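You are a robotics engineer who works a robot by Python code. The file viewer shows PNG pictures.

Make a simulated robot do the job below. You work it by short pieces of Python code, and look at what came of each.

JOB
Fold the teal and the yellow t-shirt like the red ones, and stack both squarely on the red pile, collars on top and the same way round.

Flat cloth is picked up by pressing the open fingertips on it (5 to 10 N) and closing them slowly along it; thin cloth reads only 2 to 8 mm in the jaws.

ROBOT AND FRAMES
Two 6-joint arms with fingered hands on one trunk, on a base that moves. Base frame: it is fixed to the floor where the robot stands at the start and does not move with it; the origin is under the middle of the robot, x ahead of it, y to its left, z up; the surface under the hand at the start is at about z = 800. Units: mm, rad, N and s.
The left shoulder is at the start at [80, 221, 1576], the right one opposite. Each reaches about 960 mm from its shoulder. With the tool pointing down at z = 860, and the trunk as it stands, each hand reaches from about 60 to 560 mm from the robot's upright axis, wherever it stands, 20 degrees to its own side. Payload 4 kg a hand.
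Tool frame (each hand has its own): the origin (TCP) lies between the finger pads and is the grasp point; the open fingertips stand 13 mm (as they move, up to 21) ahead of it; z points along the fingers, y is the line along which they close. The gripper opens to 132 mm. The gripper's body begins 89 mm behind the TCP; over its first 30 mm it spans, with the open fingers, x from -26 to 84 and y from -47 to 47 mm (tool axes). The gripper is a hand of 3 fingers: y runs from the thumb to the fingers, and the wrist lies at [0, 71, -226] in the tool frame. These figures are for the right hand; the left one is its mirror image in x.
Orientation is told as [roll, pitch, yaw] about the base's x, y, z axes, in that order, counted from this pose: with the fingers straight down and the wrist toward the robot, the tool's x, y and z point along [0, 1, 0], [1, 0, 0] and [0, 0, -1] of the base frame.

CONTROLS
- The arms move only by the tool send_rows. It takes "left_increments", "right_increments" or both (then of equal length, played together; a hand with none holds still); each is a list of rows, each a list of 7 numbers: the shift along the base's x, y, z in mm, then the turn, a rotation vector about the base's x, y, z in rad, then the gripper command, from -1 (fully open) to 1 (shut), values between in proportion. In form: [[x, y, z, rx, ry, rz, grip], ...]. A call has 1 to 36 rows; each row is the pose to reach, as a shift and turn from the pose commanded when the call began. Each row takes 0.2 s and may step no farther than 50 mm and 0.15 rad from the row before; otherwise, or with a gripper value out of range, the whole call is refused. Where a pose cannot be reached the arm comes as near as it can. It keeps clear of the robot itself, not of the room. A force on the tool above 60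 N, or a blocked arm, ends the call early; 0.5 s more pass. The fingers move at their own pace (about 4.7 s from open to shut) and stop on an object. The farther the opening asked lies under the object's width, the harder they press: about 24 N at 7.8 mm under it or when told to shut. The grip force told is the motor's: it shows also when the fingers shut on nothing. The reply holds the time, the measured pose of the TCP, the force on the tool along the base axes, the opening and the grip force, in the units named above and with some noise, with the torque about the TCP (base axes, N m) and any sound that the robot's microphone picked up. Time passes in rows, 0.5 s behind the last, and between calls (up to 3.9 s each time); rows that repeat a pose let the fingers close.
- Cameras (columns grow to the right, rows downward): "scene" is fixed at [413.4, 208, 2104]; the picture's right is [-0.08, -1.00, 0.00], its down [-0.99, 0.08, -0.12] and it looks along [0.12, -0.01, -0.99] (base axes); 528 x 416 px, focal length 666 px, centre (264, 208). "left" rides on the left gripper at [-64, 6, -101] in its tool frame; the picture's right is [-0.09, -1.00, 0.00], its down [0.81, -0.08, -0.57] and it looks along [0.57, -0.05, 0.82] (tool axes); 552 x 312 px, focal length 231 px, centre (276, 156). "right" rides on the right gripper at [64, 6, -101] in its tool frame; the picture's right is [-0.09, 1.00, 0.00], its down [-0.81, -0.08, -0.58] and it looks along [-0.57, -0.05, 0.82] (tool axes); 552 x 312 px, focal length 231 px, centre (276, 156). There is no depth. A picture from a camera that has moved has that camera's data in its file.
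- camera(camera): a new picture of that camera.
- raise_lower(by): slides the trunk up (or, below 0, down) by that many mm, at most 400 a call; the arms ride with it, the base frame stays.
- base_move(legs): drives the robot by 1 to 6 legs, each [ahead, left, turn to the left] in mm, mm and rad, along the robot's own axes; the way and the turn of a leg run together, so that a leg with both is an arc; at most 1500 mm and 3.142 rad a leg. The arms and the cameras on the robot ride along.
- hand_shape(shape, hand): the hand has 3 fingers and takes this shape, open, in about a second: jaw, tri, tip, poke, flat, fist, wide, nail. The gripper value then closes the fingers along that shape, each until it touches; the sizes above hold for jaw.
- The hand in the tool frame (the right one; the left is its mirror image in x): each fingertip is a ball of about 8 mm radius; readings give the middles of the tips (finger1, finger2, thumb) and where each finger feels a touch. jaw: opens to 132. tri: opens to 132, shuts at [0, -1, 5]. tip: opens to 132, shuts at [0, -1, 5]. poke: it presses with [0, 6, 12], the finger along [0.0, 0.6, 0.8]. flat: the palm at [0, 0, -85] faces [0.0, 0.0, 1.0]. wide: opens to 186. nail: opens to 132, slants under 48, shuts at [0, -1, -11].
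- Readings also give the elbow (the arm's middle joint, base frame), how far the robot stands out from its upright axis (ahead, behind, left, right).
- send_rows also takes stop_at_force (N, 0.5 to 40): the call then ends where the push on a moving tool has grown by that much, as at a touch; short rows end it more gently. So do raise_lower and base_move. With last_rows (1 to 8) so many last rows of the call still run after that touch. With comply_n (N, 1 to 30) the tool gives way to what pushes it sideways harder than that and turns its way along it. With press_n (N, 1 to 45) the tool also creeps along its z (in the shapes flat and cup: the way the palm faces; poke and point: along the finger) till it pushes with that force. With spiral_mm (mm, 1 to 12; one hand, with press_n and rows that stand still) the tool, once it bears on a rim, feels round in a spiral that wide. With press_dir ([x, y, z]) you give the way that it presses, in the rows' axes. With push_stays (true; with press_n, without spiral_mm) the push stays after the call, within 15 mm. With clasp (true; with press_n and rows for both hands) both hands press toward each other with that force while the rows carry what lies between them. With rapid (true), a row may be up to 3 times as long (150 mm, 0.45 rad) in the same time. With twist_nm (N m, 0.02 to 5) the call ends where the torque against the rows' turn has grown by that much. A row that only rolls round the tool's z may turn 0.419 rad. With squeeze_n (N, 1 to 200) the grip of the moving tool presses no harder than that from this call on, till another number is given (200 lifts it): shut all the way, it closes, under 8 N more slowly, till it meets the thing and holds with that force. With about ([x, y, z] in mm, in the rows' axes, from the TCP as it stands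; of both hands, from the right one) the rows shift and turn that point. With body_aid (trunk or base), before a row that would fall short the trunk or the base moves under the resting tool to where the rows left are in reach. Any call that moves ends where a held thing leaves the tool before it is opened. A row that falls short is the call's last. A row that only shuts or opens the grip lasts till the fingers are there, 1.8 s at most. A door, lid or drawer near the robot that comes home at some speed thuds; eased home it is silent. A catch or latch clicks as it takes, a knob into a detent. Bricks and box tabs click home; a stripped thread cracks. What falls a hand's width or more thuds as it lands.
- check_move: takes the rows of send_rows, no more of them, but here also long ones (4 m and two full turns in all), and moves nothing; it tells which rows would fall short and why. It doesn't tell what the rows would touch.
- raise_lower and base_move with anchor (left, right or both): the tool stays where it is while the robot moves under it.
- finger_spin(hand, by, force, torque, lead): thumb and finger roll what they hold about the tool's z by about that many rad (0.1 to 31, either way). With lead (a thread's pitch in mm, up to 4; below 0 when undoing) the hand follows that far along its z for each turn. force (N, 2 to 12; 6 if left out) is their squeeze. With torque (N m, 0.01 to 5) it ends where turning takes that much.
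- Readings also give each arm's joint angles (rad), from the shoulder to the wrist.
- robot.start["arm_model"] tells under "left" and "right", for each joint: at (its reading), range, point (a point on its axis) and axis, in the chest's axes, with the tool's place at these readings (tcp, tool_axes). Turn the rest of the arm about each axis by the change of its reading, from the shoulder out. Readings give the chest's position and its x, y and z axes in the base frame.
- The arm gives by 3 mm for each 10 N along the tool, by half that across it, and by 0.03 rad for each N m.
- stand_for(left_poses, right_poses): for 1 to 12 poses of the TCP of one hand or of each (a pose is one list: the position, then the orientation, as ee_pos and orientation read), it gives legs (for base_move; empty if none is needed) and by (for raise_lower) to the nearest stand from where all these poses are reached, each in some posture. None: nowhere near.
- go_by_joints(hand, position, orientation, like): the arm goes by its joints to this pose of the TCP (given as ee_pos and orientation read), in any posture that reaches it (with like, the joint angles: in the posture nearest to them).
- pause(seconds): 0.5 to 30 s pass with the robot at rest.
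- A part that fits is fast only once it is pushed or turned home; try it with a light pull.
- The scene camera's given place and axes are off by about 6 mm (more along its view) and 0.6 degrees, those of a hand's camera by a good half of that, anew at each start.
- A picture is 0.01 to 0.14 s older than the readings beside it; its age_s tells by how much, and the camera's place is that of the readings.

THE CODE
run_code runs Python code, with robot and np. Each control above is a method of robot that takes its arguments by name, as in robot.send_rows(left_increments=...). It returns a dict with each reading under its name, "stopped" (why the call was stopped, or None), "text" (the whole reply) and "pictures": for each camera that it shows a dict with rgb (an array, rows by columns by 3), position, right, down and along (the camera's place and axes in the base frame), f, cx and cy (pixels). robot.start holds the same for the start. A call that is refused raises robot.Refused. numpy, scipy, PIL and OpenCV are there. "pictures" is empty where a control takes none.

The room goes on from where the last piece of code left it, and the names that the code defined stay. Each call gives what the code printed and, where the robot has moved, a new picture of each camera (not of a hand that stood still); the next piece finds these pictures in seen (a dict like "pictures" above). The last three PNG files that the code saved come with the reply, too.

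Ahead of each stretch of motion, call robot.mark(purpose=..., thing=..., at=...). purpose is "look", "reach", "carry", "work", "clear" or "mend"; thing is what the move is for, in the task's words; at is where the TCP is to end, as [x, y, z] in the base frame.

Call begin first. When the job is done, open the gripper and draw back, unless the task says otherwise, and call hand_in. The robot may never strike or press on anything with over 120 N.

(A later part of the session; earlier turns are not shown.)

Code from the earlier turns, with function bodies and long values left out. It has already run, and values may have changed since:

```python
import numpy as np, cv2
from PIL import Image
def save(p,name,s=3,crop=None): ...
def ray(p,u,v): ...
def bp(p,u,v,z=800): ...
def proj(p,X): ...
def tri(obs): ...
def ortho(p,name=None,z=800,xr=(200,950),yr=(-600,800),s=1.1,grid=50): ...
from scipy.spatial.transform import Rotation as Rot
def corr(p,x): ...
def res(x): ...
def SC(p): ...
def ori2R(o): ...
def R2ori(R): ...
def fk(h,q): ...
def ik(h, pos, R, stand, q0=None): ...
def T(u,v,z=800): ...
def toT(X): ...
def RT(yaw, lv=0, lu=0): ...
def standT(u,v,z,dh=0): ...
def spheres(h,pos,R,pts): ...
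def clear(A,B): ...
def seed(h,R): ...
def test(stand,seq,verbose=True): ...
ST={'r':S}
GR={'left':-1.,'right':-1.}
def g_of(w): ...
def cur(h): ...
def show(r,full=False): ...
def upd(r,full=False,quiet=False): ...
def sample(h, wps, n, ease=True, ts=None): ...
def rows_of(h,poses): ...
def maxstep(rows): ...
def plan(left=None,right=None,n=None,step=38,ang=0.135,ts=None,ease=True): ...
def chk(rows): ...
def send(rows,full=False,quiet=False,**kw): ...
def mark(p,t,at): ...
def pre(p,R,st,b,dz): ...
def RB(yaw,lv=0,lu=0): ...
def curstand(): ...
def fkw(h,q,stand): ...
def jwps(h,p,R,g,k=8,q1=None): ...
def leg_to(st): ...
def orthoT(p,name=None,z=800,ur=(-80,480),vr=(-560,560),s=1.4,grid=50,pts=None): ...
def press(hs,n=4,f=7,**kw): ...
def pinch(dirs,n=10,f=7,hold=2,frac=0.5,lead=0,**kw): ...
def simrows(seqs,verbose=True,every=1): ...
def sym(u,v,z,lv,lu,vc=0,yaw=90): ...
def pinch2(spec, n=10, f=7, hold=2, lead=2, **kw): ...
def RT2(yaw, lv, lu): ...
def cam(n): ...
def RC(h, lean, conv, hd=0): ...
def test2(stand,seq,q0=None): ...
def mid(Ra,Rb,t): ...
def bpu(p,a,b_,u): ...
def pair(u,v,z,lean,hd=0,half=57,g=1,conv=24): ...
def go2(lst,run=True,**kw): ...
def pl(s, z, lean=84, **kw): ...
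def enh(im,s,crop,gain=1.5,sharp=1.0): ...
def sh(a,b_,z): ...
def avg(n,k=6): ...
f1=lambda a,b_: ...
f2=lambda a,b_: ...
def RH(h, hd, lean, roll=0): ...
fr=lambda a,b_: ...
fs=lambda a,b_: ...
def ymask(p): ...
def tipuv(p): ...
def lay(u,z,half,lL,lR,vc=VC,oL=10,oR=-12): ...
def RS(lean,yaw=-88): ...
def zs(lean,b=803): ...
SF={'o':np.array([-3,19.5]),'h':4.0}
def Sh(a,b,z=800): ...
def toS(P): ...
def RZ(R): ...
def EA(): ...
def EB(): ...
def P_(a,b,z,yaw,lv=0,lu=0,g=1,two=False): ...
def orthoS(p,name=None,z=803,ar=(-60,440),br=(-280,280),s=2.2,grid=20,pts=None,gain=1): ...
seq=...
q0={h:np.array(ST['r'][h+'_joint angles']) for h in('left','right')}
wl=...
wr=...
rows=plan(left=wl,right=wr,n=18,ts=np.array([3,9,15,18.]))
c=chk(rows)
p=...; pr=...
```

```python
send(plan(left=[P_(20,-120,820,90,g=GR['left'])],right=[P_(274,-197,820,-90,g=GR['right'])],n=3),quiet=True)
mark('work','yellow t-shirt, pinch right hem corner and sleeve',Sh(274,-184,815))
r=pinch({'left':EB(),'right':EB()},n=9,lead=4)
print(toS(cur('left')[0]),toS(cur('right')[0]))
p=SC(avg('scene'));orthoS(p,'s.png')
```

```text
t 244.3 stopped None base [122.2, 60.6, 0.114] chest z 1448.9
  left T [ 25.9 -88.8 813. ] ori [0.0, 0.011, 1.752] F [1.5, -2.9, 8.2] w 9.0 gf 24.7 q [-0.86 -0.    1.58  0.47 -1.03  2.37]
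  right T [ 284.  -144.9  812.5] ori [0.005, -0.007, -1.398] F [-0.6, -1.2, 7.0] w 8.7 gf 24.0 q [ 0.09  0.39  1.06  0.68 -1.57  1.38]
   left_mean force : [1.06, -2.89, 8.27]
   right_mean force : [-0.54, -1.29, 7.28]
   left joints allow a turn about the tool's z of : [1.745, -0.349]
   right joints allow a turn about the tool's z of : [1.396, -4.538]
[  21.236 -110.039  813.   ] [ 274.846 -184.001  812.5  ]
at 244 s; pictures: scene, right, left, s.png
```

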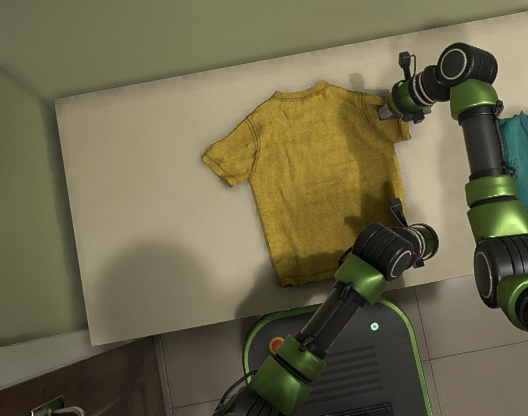

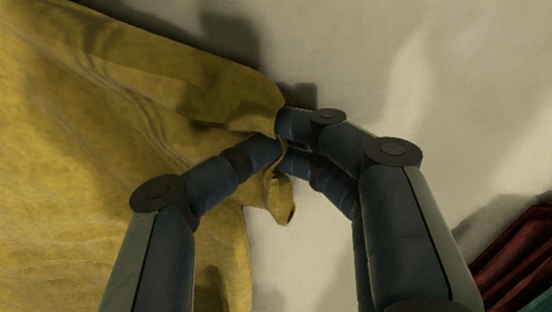

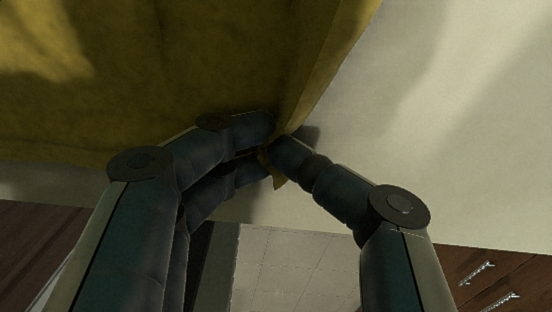

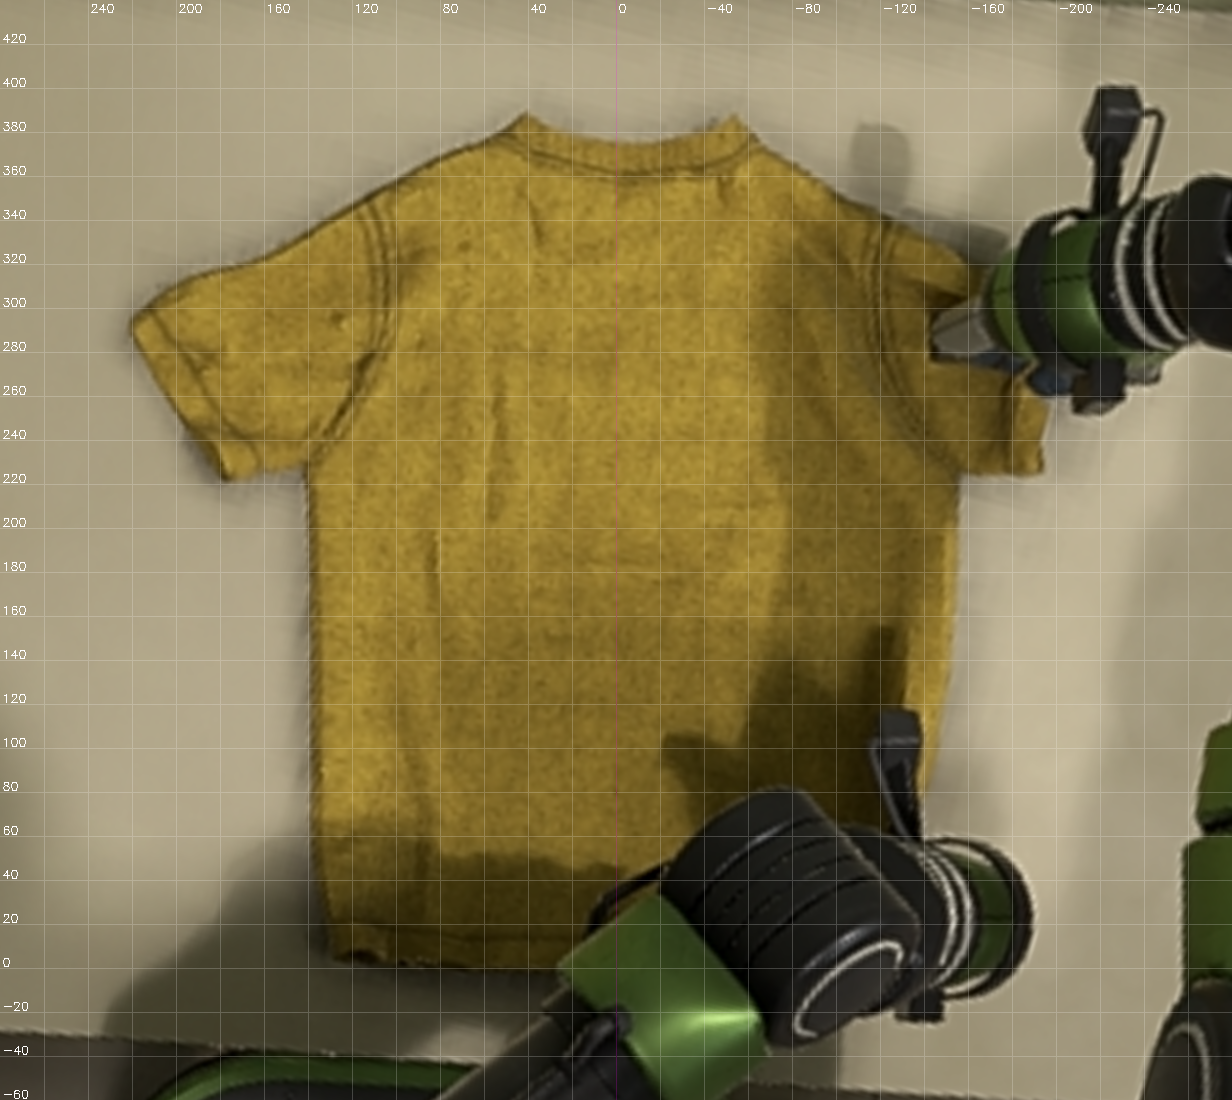

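```python
mark('work','yellow t-shirt, fold right side in',Sh(275,4,838))
wl=[P_(21,-103,832,90,8),P_(21,-87,846,90,20),P_(21,-67,845,90,33),P_(21,-52,832,90,45)]
wr=[P_(275,-155,868,-90,5),P_(275,-90,892,-90,15),P_(275,-28,874,-90,27),P_(275,4,838,-90,35)]
rows=plan(left=wl,right=wr,n=16,ts=np.array([1,2,3,4.]))
c=chk(rows)
if 'short' not in c['text']:
    r=send(rows)
    p=SC(avg('scene'));orthoS(p,'s.png',z=808)
    save(avg('left'),'l.png',2);save(avg('right'),'r.png',2)
```

```text
rows [16, 16] check: every row is in reach
left fingertips at the last pose, as now bent (base frame): [[468.0, 23.0, 820.0], [445.0, 18.0, 821.0], [458.0, 14.0, 832.0]]
right fingertips at the last pose, as now bent (base frame): [[710.0, 111.0, 836.0], [686.0, 107.0, 837.0], [696.0, 120.0, 831.0]]
t 248.7 stopped None base [122.2, 60.6, 0.114] chest z 1448.8
  left T [ 20.2 -29.1 828.2] ori [-0.002, 0.78, 1.742] F [2.6, -1.0, 0.1] w 6.6 gf 24.1 q [-0.38 -0.27  1.54  1.61 -1.13  1.28]
  right T [269.9  44.1 834.9] ori [-0.002, -0.611, -1.398] F [0.4, 1.2, 0.5] w 8.1 gf 24.2 q [-0.52  0.58  0.83  0.08 -1.36  2.02]
   left joints allow a turn about the tool's z of : [4.887, -0.873]
   right joints allow a turn about the tool's z of : [0.873, -0.524]
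at 249 s; pictures: scene, right, left, s.png, l.png, r.png
```

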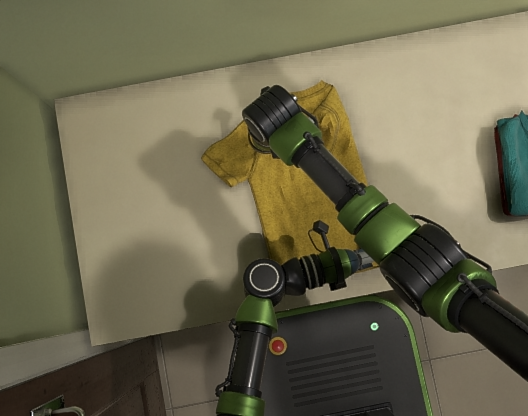

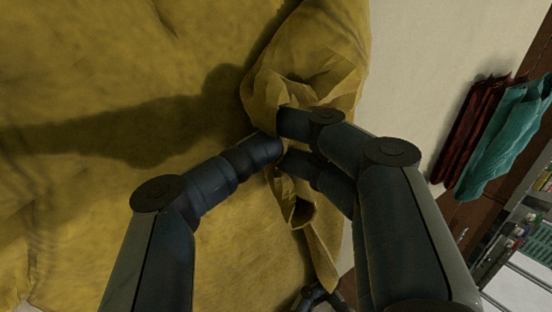

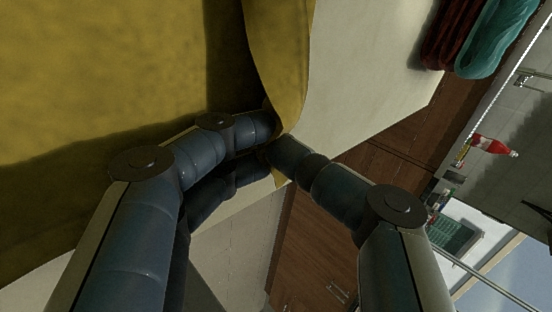

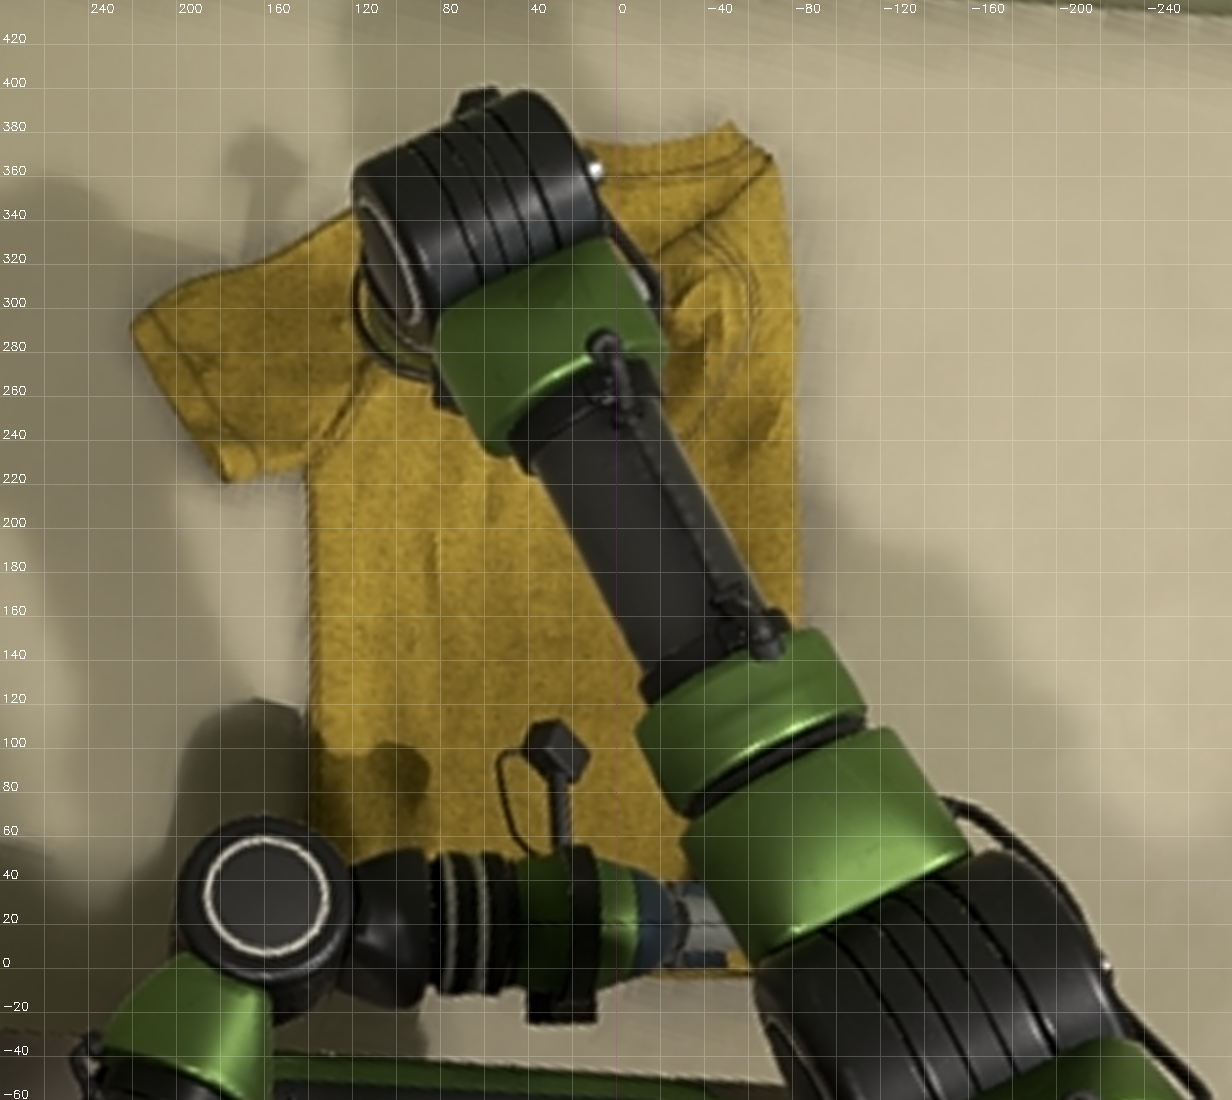

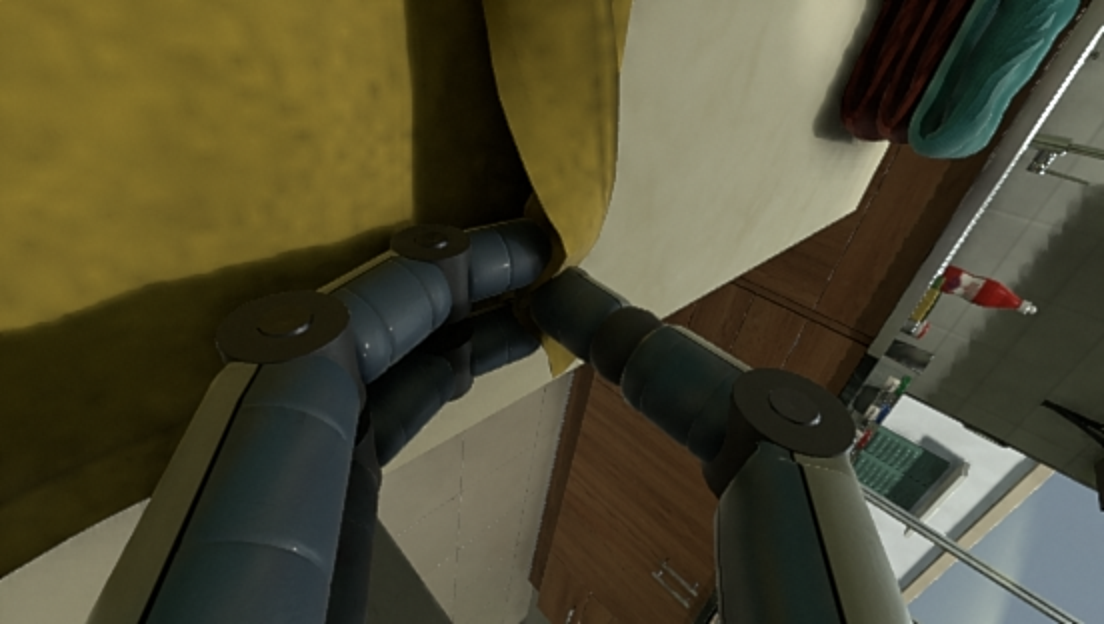

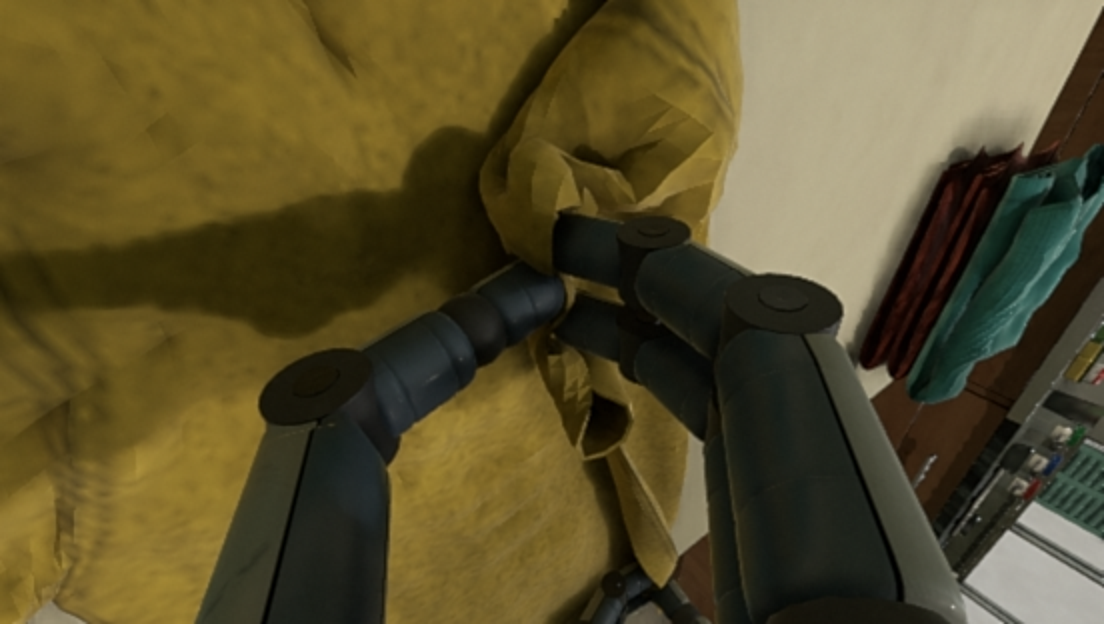

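```python
pl_=avg('left');pr=avg('right')
for px in [(315,3),(310,50),(306,100),(298,122)]:
    print(px,[toS(bp(pl_,*px,z)).round(0) for z in (810,815,820,828)])
for px in [(368,5),(370,60),(356,110),(343,240)]:
    print(px,[toS(bp(pr,*px,z)).round(0) for z in (810,820,828)])
```

```text
(315, 3) [array([ 81., -89., 810.]), array([ 81., -82., 815.]), array([ 81., -75., 820.]), array([ 82., -65., 828.])]
(310, 50) [array([ 59., -91., 810.]), array([ 60., -84., 815.]), array([ 62., -77., 820.]), array([ 64., -67., 828.])]
(306, 100) [array([ 28., -95., 810.]), array([ 31., -88., 815.]), array([ 34., -81., 820.]), array([ 39., -70., 828.])]
(298, 122) [array([ 13., -90., 810.]), array([ 17., -84., 815.]), array([ 21., -77., 820.]), array([ 28., -66., 828.])]
(368, 5) [array([326., -92., 810.]), array([327., -78., 820.]), array([328., -68., 828.])]
(370, 60) [array([ 291., -101.,  810.]), array([295., -87., 820.]), array([298., -76., 828.])]
(356, 110) [array([254., -91., 810.]), array([261., -78., 820.]), array([267., -67., 828.])]
(343, 240) [array([ 74., -94., 810.]), array([ 97., -81., 820.]), array([116., -70., 828.])]
at 249 s; pictures: none, as the robot has not moved
```

```python
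mark('clear','yellow t-shirt, right flap',Sh(271,60,837))
wl=[P_(21,-62,830,90,45,g=1),P_(21,-60,830,90,45,g=g_of(22)),P_(21,-40,839,90,45,g=g_of(30)),P_(40,35,880,90,30,g=g_of(32))]
wr=[P_(275,-10,836,-90,27,g=1),P_(274,-8,837,-90,14,g=g_of(24)),P_(273,0,837,-90,-4,g=g_of(46)),P_(271,56,835,-90,-10,g=g_of(50))]
rows=plan(left=wl,right=wr,n=18,ts=np.array([3,7,11,18.]),ease=False)
c=chk(rows)
if 'short' not in c['text']:
    r=send(rows)
    p=SC(avg('scene'));orthoS(p,'s.png',z=808)
    save(avg('left'),'l.png',2);save(avg('right'),'r.png',2)
```

```text
rows [18, 18] check: every row is in reach
left fingertips at the last pose, as now bent (base frame): [[473.0, 112.0, 873.0], [449.0, 107.0, 874.0], [463.0, 101.0, 882.0]]
right fingertips at the last pose, as now bent (base frame): [[698.0, 161.0, 831.0], [675.0, 157.0, 832.0], [685.0, 170.0, 836.0]]
t 252.8 stopped None base [122.2, 60.6, 0.114] chest z 1448.8
  left T [ 34.5  57.5 879.8] ori [0.009, 0.524, 1.747] F [2.0, -1.0, -0.6] w 30.9 gf 0.0 q [-0.16 -0.33  1.89  1.22 -1.36  1.64]
  right T [263.8  93.6 834.6] ori [0.0, 0.176, -1.395] F [-0.3, 0.4, -0.4] w 49.5 gf 0.0 q [-0.3   0.41  1.05  0.88 -1.32  1.64]
   left joints allow a turn about the tool's z of : [1.047, -1.047]
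   right joints allow a turn about the tool's z of : [1.047, -1.396]
at 253 s; pictures: scene, right, left, s.png, l.png, r.png
```

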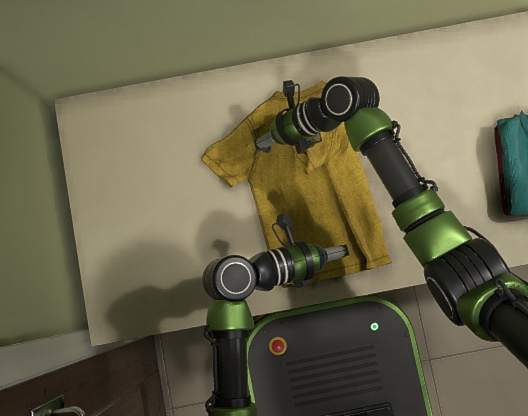

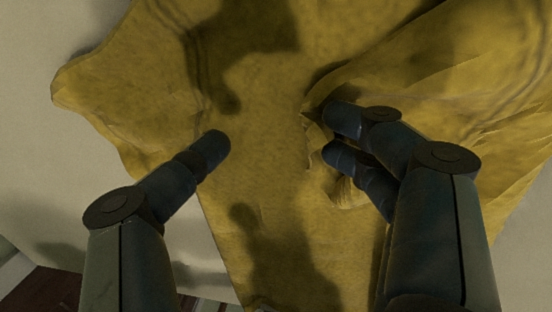

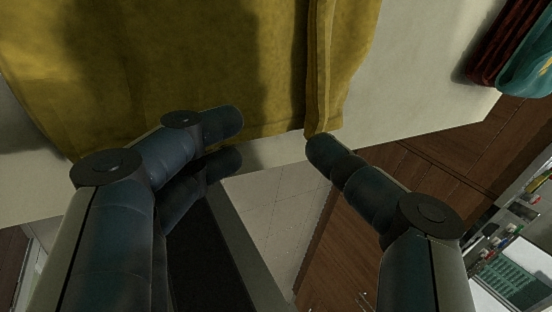

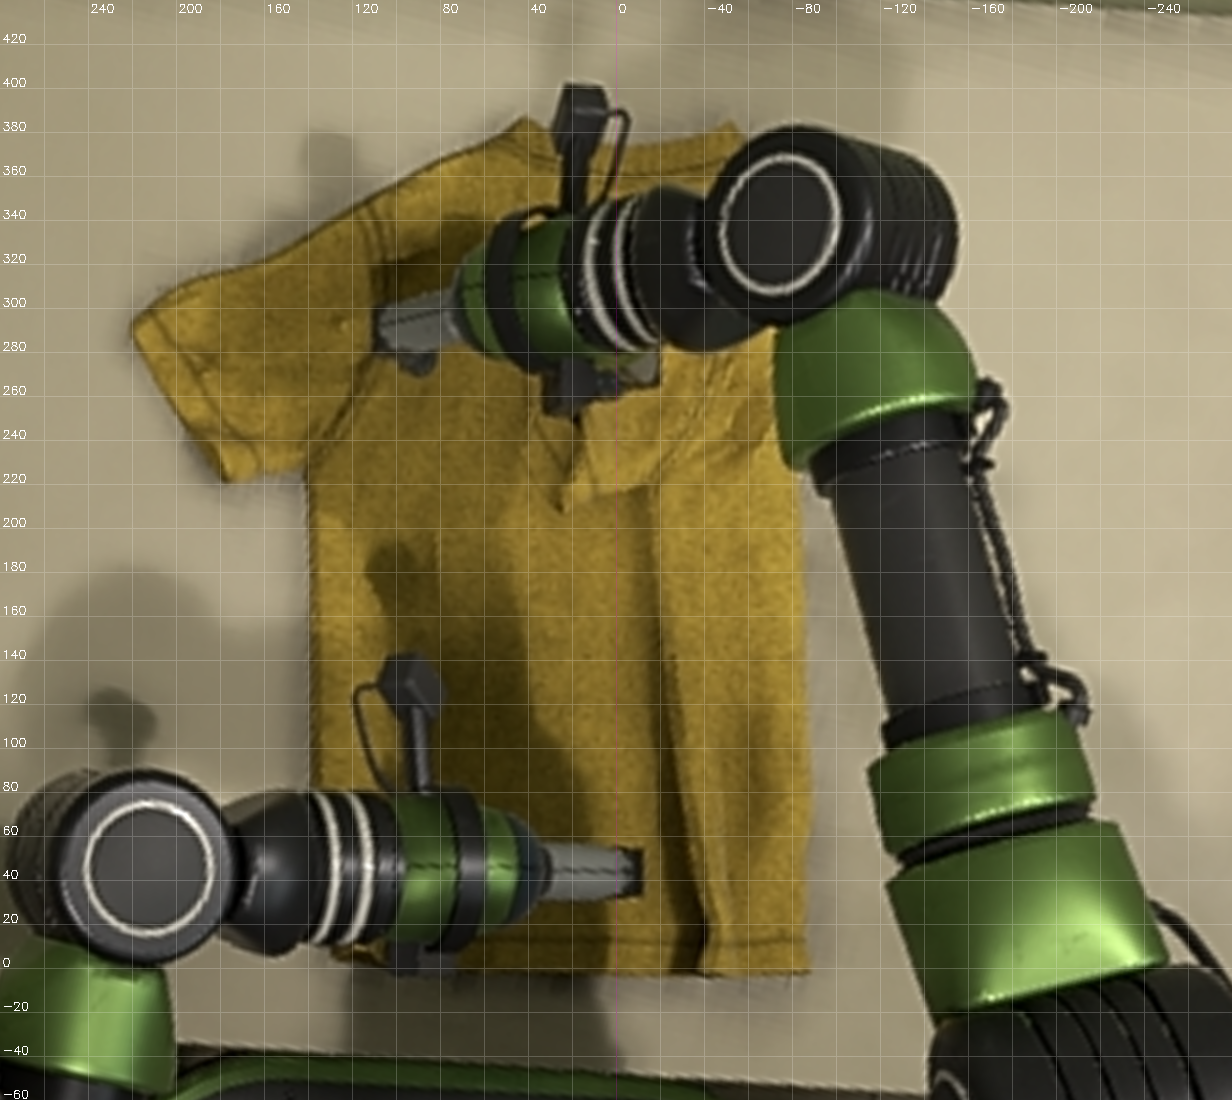

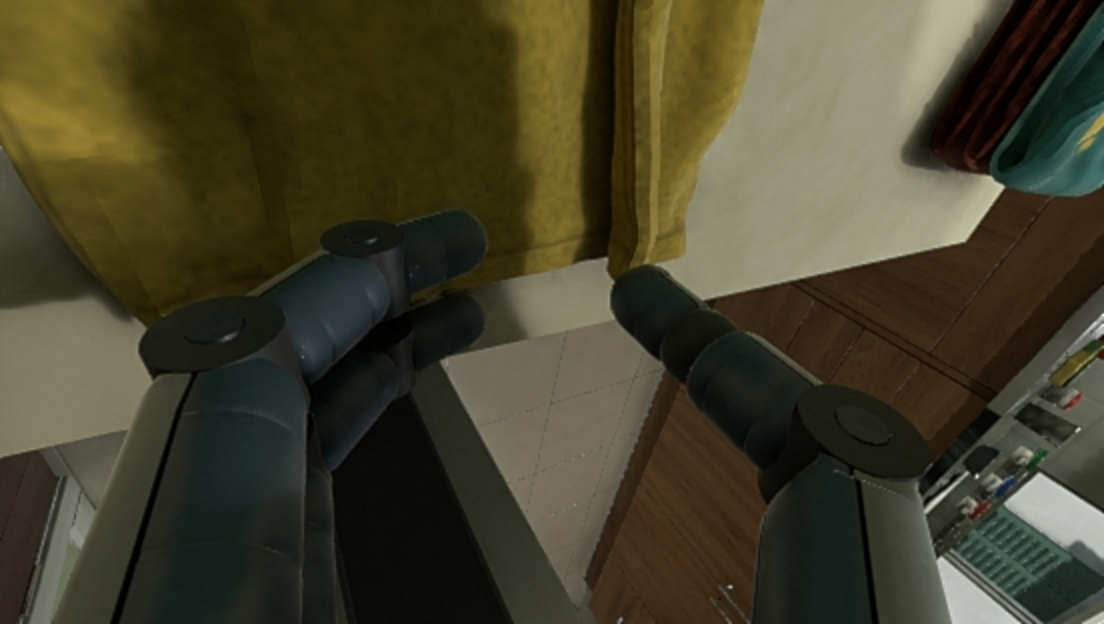

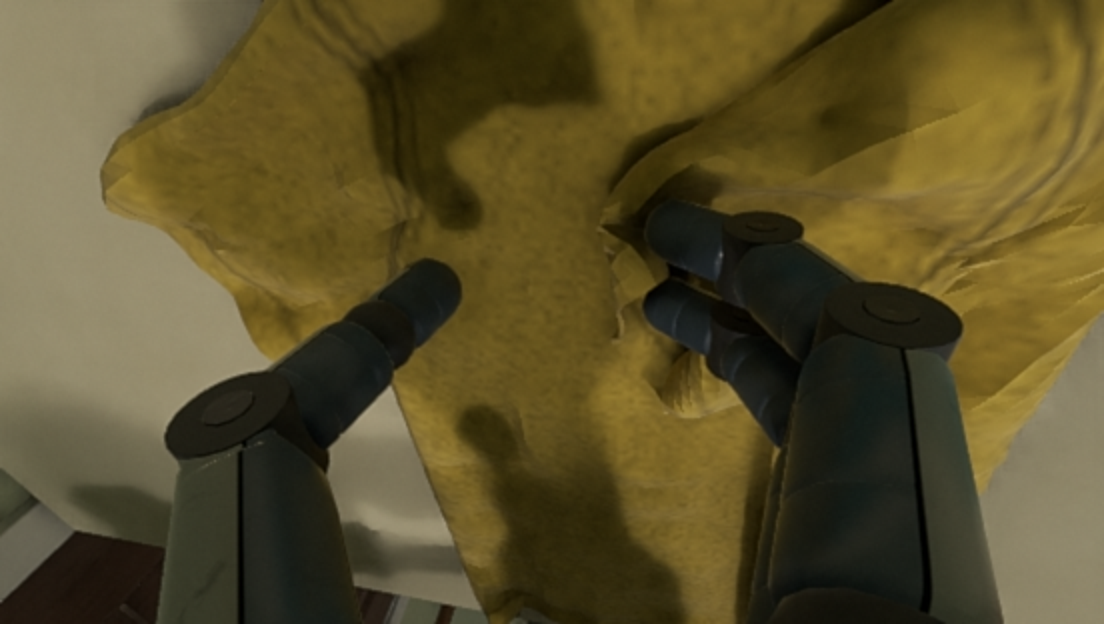

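```python
wl=[P_(90,150,895,90,18,g=g_of(31)),P_(200,215,892,90,8,g=g_of(30)),P_(268,205,875,90,2,-2,g=g_of(30)),P_(275,193,850,90,g=g_of(30)),P_(275,191,838,90,g=g_of(30))]
wr=[P_(270,80,836,-90,-10,g=g_of(50)),P_(255,70,880,-90,-12,g=g_of(42)),P_(150,50,892,-90,-8,g=g_of(32)),P_(35,100,872,-90,-2,g=g_of(27)),P_(22,110,848,-90,g=g_of(27))]
ts=np.array([4.5,8.5,12,16,19.])
rows=plan(left=wl,right=wr,n=21,ts=ts);print({h:maxstep(v) for h,v in rows.items()})
c=chk(rows)
simrows([{'left':a,'right':b} for a,b in zip(sample('left',wl,21,True,ts),sample('right',wr,21,True,ts))],every=2)
```

```text
{'left': (np.float64(42.29044809677974), np.float64(0.052780385266497)), 'right': (np.float64(42.76900558634201), np.float64(0.029608264096332475))}
rows [21, 21] check: every row is in reach
left fingertips at the last pose, as now bent (base frame): [[674.0, 324.0, 833.0], [650.0, 320.0, 833.0], [671.0, 274.0, 834.0]]
right fingertips at the last pose, as now bent (base frame): [[448.0, 145.0, 843.0], [424.0, 141.0, 843.0], [425.0, 209.0, 844.0]]
0  l e=0 q=[-0.15 -0.33  1.89  1.21 -1.38  1.64] wall=334 wr=[  25.  234. 1042.] r e=0 q=[-0.3   0.41  1.04  0.88 -1.32  1.64] wall=100 wr=[ 272.  -14. 1044.] clr 113
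2  l e=0 q=[-0.06 -0.33  1.93  1.16 -1.48  1.65] wall=328 wr=[  31.  257. 1056.] r e=0 q=[-0.32  0.42  1.03  0.88 -1.3   1.64] wall=100 wr=[ 272.   -4. 1044.] clr 114
4  l e=0 q=[ 0.08 -0.27  1.95  1.07 -1.64  1.66] wall=308 wr=[  52.  294. 1078.] r e=0 q=[-0.34  0.43  1.02  0.88 -1.28  1.66] wall=102 wr=[ 270.    7. 1045.] clr 113
6  l e=0 q=[ 0.17 -0.16  1.9   0.98 -1.76  1.65] wall=272 wr=[  88.  328. 1094.] r e=0 q=[-0.34  0.41  1.06  0.88 -1.3   1.68] wall=106 wr=[ 266.    7. 1052.] clr 114
8  l e=0 q=[ 0.2   0.03  1.73  0.89 -1.8   1.63] wall=204 wr=[ 157.  353. 1103.] r e=0 q=[-0.32  0.36  1.23  0.88 -1.38  1.75] wall=114 wr=[ 259.   -4. 1081.] clr 104
10  l e=0 q=[ 0.14  0.16  1.57  0.8  -1.73  1.62] wall=150 wr=[ 209.  336. 1104.] r e=0 q=[-0.33  0.24  1.45  0.84 -1.45  1.83] wall=153 wr=[ 219.  -17. 1097.] clr 92
12  l e=0 q=[ 0.1   0.24  1.45  0.73 -1.66  1.6 ] wall=119 wr=[ 239.  320. 1096.] r e=0 q=[-0.39  0.04  1.73  0.78 -1.47  1.94] wall=232 wr=[ 140.  -18. 1106.] clr 121
14  l e=0 q=[ 0.07  0.26  1.37  0.71 -1.62  1.6 ] wall=111 wr=[ 249.  308. 1083.] r e=0 q=[-0.59 -0.1   1.86  0.66 -1.36  2.1 ] wall=311 wr=[  60.   22. 1101.] clr 130
16  l e=0 q=[ 0.05  0.28  1.32  0.7  -1.59  1.59] wall=109 wr=[ 253.  301. 1072.] r e=0 q=[-0.72 -0.13  1.86  0.58 -1.29  2.19] wall=347 wr=[  24.   49. 1090.] clr 113
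18  l e=0 q=[ 0.05  0.28  1.3   0.7  -1.57  1.58] wall=109 wr=[ 253.  300. 1065.] r e=0 q=[-0.75 -0.13  1.83  0.55 -1.25  2.21] wall=354 wr=[  17.   58. 1078.] clr 109
20  l e=0 q=[ 0.05  0.28  1.29  0.7  -1.57  1.58] wall=109 wr=[ 253.  300. 1064.] r e=0 q=[-0.76 -0.13  1.81  0.55 -1.24  2.21] wall=354 wr=[  16.   60. 1074.] clr 109
at 253 s; pictures: scene
```

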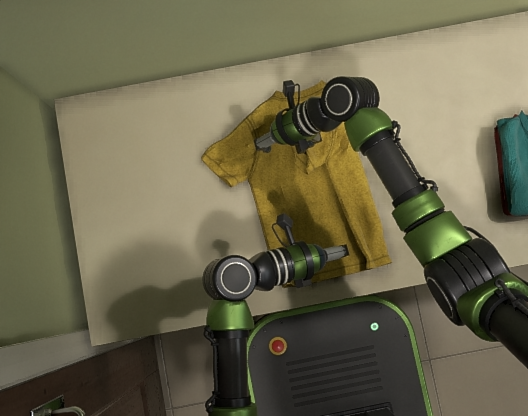

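```python
mark('reach','yellow t-shirt, left hem corner and sleeve',Sh(275,191,838))
send(rows)
pl_=avg('left');pr=avg('right');p=SC(avg('scene'))
a=orthoS(pl_,z=803,ar=(210,330),br=(120,260),s=5);b=orthoS(pr,z=803,ar=(-40,80),br=(40,180),s=5,gain=1.4)
Image.fromarray(np.hstack([a,b])).save('h.png');orthoS(p,'s.png',z=808);save(pr,'r.png',2)
```

```text
t 257.4 stopped None base [122.2, 60.6, 0.114] chest z 1448.9
  left T [258.5 228.8 838.3] ori [-0.005, 0.002, 1.744] F [1.0, -0.3, 0.3] w 29.4 gf 0.0 q [ 0.05  0.28  1.31  0.7  -1.57  1.58]
  right T [ 10.9 130.6 849. ] ori [0.002, 0.002, -1.393] F [-0.4, 1.0, 0.4] w 27.3 gf 0.1 q [-0.76 -0.13  1.82  0.55 -1.25  2.2 ]
   left joints allow a turn about the tool's z of : [0.873, -1.222]
   right joints allow a turn about the tool's z of : [0.524, -1.222]
at 257 s; pictures: scene, right, left, h.png, s.png, r.png
```

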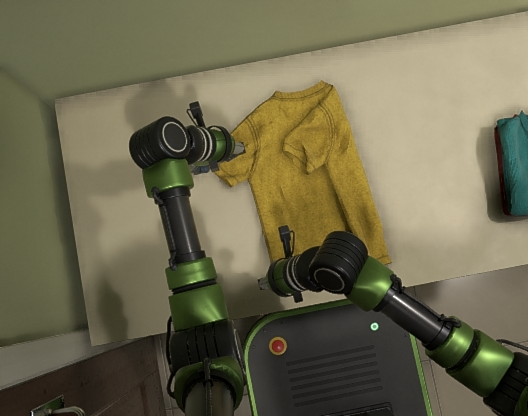

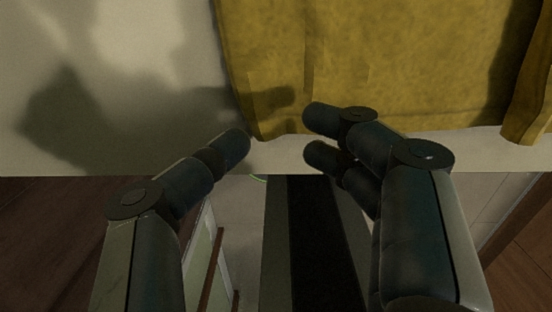

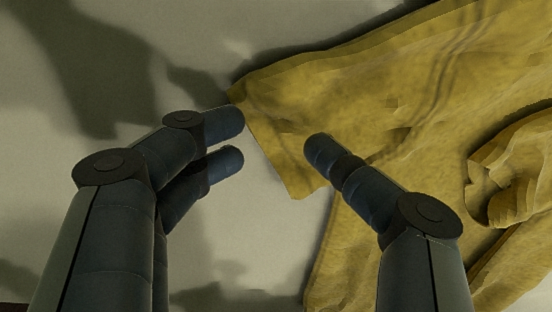

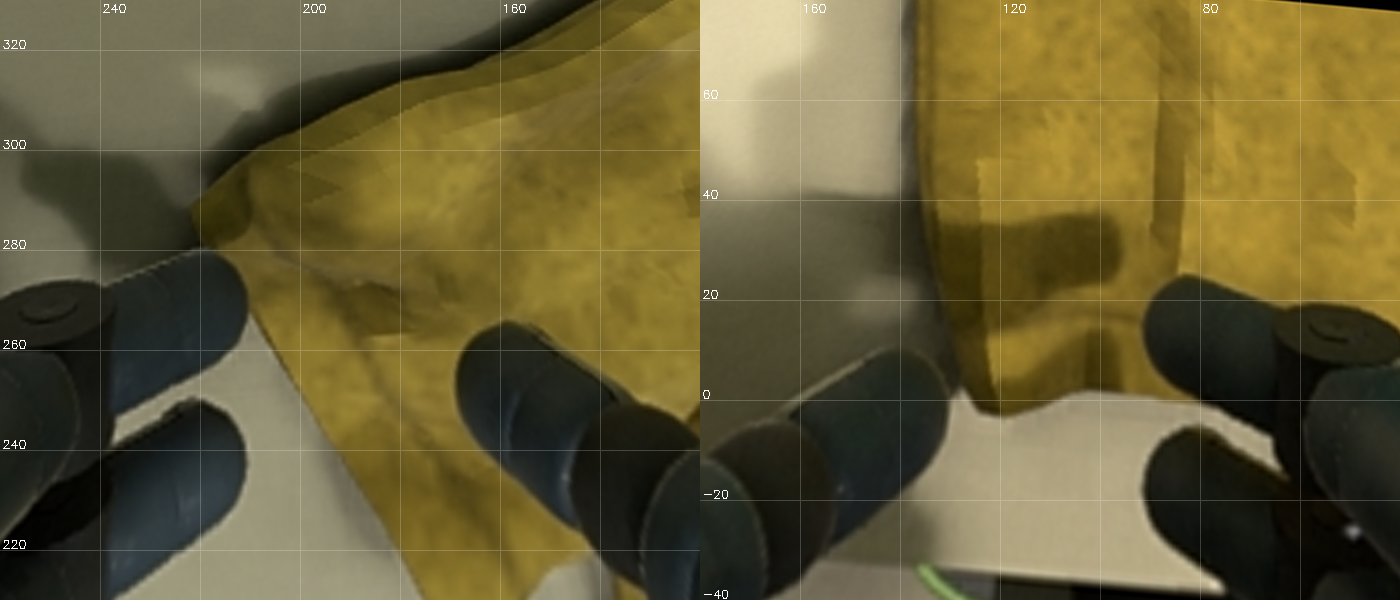

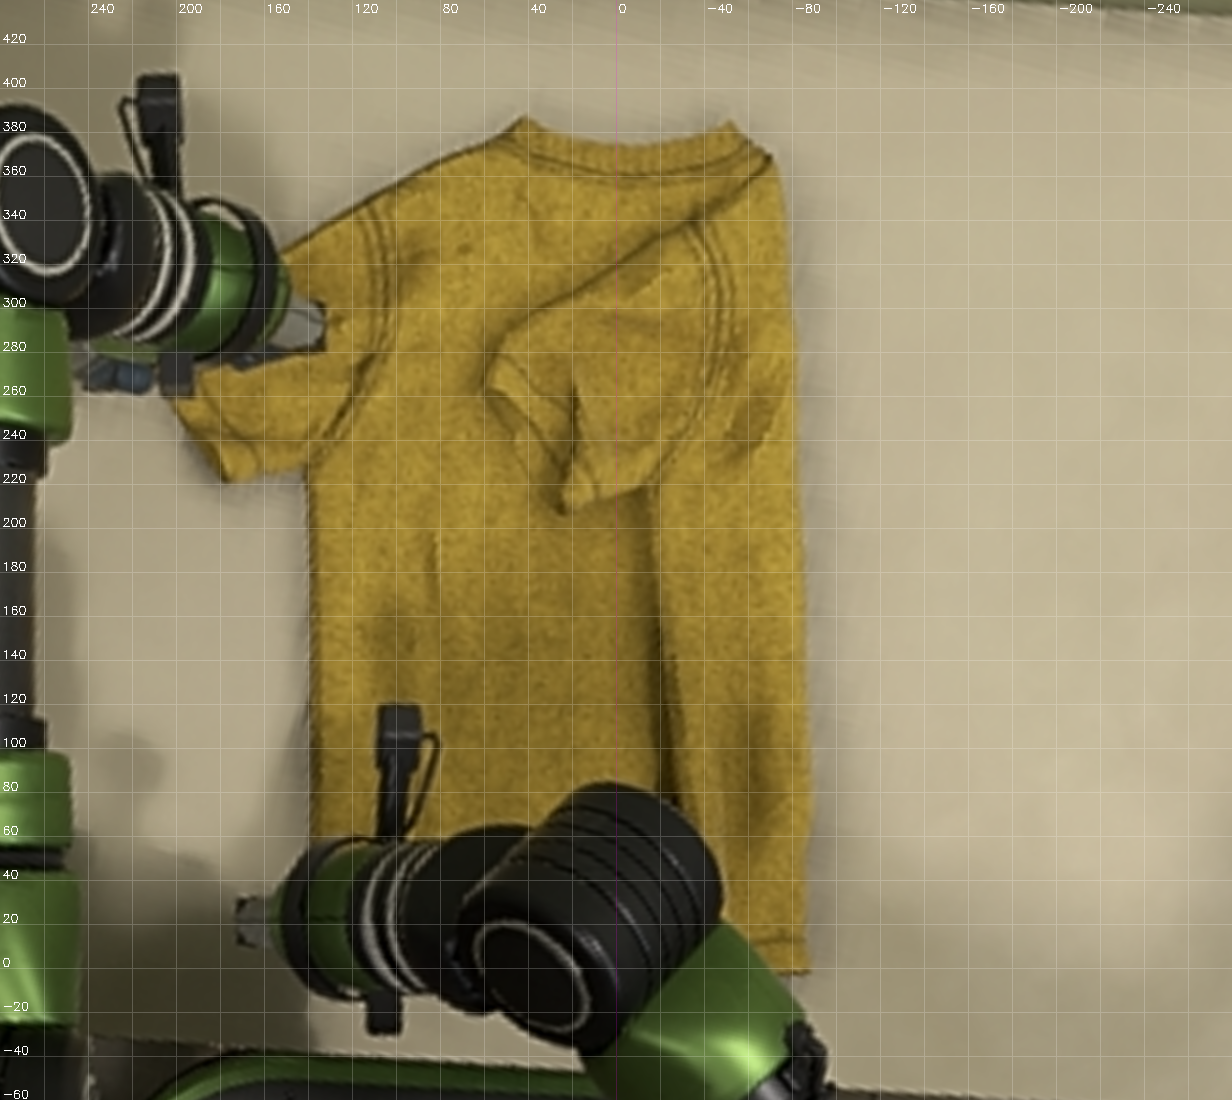

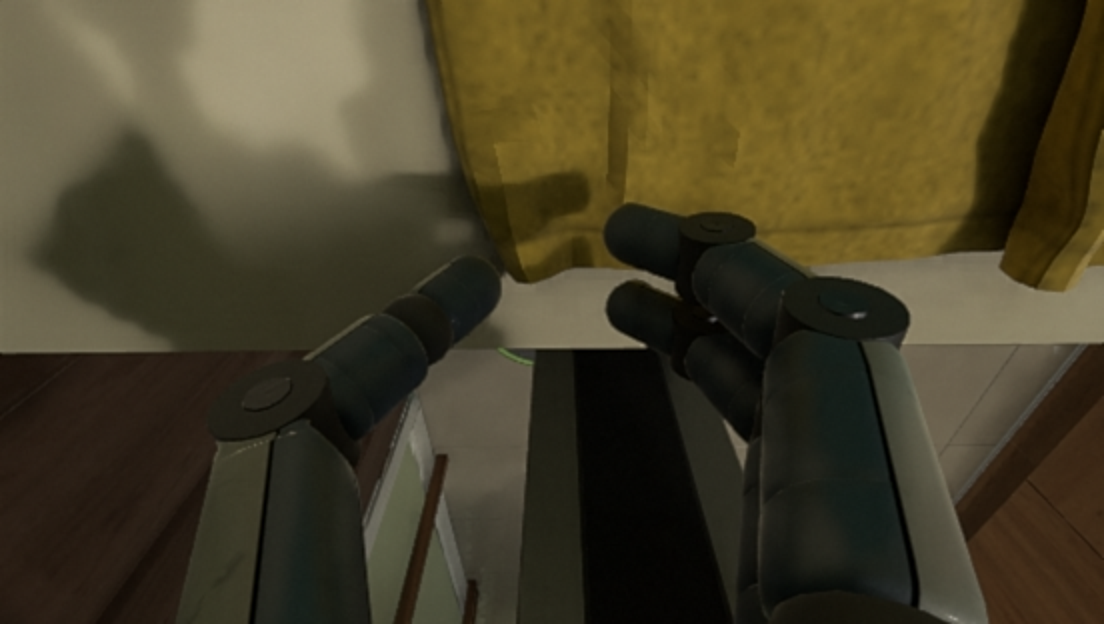

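```python
send(plan(left=[P_(275,191,820,90,g=GR['left'])],right=[P_(25,110,820,-90,g=GR['right'])],n=4),quiet=True)
mark('work','yellow t-shirt, pinch left hem corner and sleeve',Sh(275,178,815))
r=pinch({'left':-EB(),'right':-EB()},n=9,lead=4)
print(toS(cur('left')[0]),toS(cur('right')[0]))
p=SC(avg('scene'));orthoS(p,'s.png',z=808)
```

```text
t 261.9 stopped None base [122.2, 60.6, 0.114] chest z 1448.9
  left T [259.6 216.6 812.6] ori [-0.003, -0.002, 1.745] F [0.8, 1.9, 7.2] w 10.2 gf 24.4 q [ 0.03  0.29  1.21  0.7  -1.49  1.55]
  right T [ 15.4 120.8 812.4] ori [0.002, 0.003, -1.401] F [-0.6, 2.6, 7.8] w 11.4 gf 24.3 q [-0.72 -0.13  1.72  0.58 -1.17  2.12]
   left_mean force : [1.1, 1.68, 6.92]
   right_mean force : [-0.46, 2.66, 7.74]
   left joints allow a turn about the tool's z of : [4.712, -1.222]
   right joints allow a turn about the tool's z of : [0.524, -1.396]
[275.664 178.26  812.6  ] [ 25.424  99.72  812.4  ]
at 262 s; pictures: scene, right, left, s.png
```

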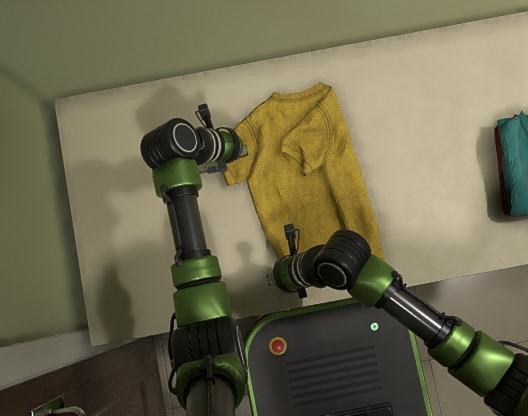

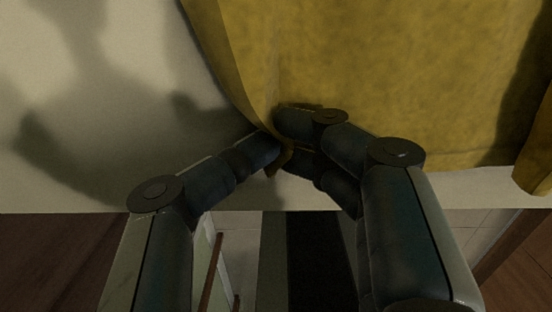

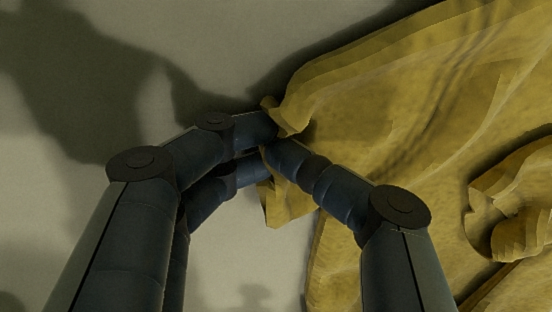

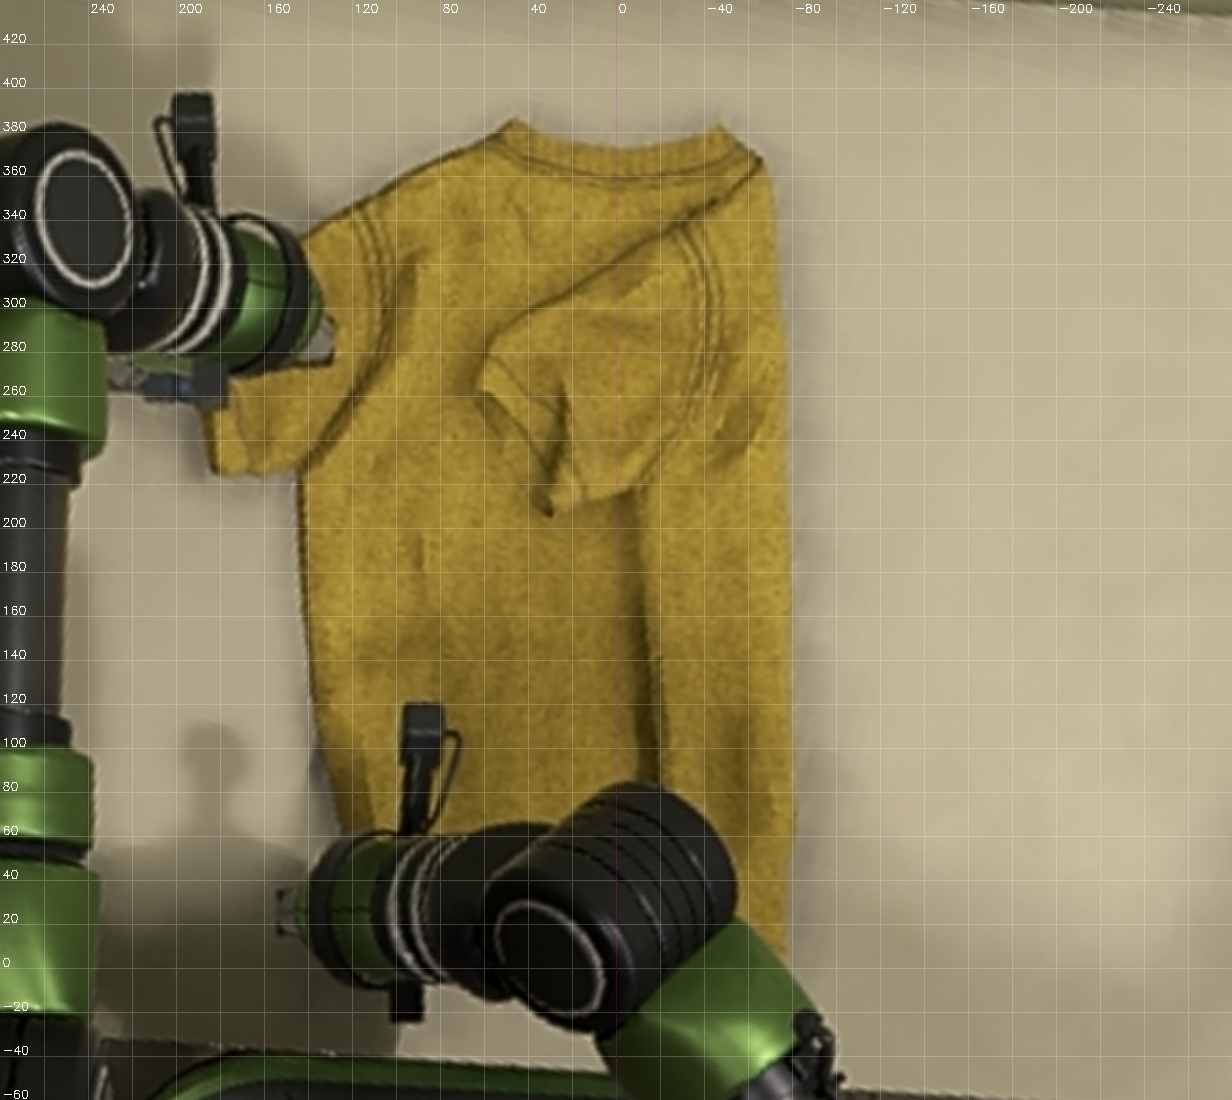

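```python
mark('work','yellow t-shirt, fold left side in',Sh(282,8,841))
wr=[P_(25,96,831,-90,-8),P_(25,84,843,-90,-20),P_(25,69,843,-90,-33),P_(25,58,831,-90,-45)]
wl=[P_(277,153,866,90,-5),P_(279,93,888,90,-15,-2),P_(281,36,873,90,-26,-4),P_(282,8,841,90,-33,-6)]
rows=plan(left=wl,right=wr,n=16,ts=np.array([1,2,3,4.]))
c=chk(rows)
if 'short' not in c['text']:
    r=send(rows)
    p=SC(avg('scene'));orthoS(p,'s.png',z=810)
    pl_=avg('left');pr=avg('right');save(pl_,'l.png',2);save(pr,'r.png',2)
```

```text
rows [16, 16] check: every row is in reach
left fingertips at the last pose, as now bent (base frame): [[714.0, 129.0, 842.0], [691.0, 125.0, 839.0], [704.0, 116.0, 837.0]]
right fingertips at the last pose, as now bent (base frame): [[455.0, 122.0, 821.0], [431.0, 117.0, 821.0], [442.0, 128.0, 833.0]]
t 266.2 stopped None base [122.2, 60.6, 0.114] chest z 1448.8
  left T [277.1  47.5 838.4] ori [-0.11, -0.572, 1.777] F [0.6, 0.1, 0.0] w 7.8 gf 24.0 q [-0.54  0.56  0.88  0.06 -1.29  2.13]
  right T [ 17.5  77.1 827.9] ori [-0.005, 0.777, -1.398] F [-1.1, 0.8, -1.0] w 9.0 gf 24.1 q [-0.15 -0.25  1.52  1.5  -1.46  1.28]
   left joints allow a turn about the tool's z of : [0.524, -0.698]
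   right joints allow a turn about the tool's z of : [1.396, -1.396]
at 269 s; pictures: scene, right, left, s.png, l.png, r.png
```

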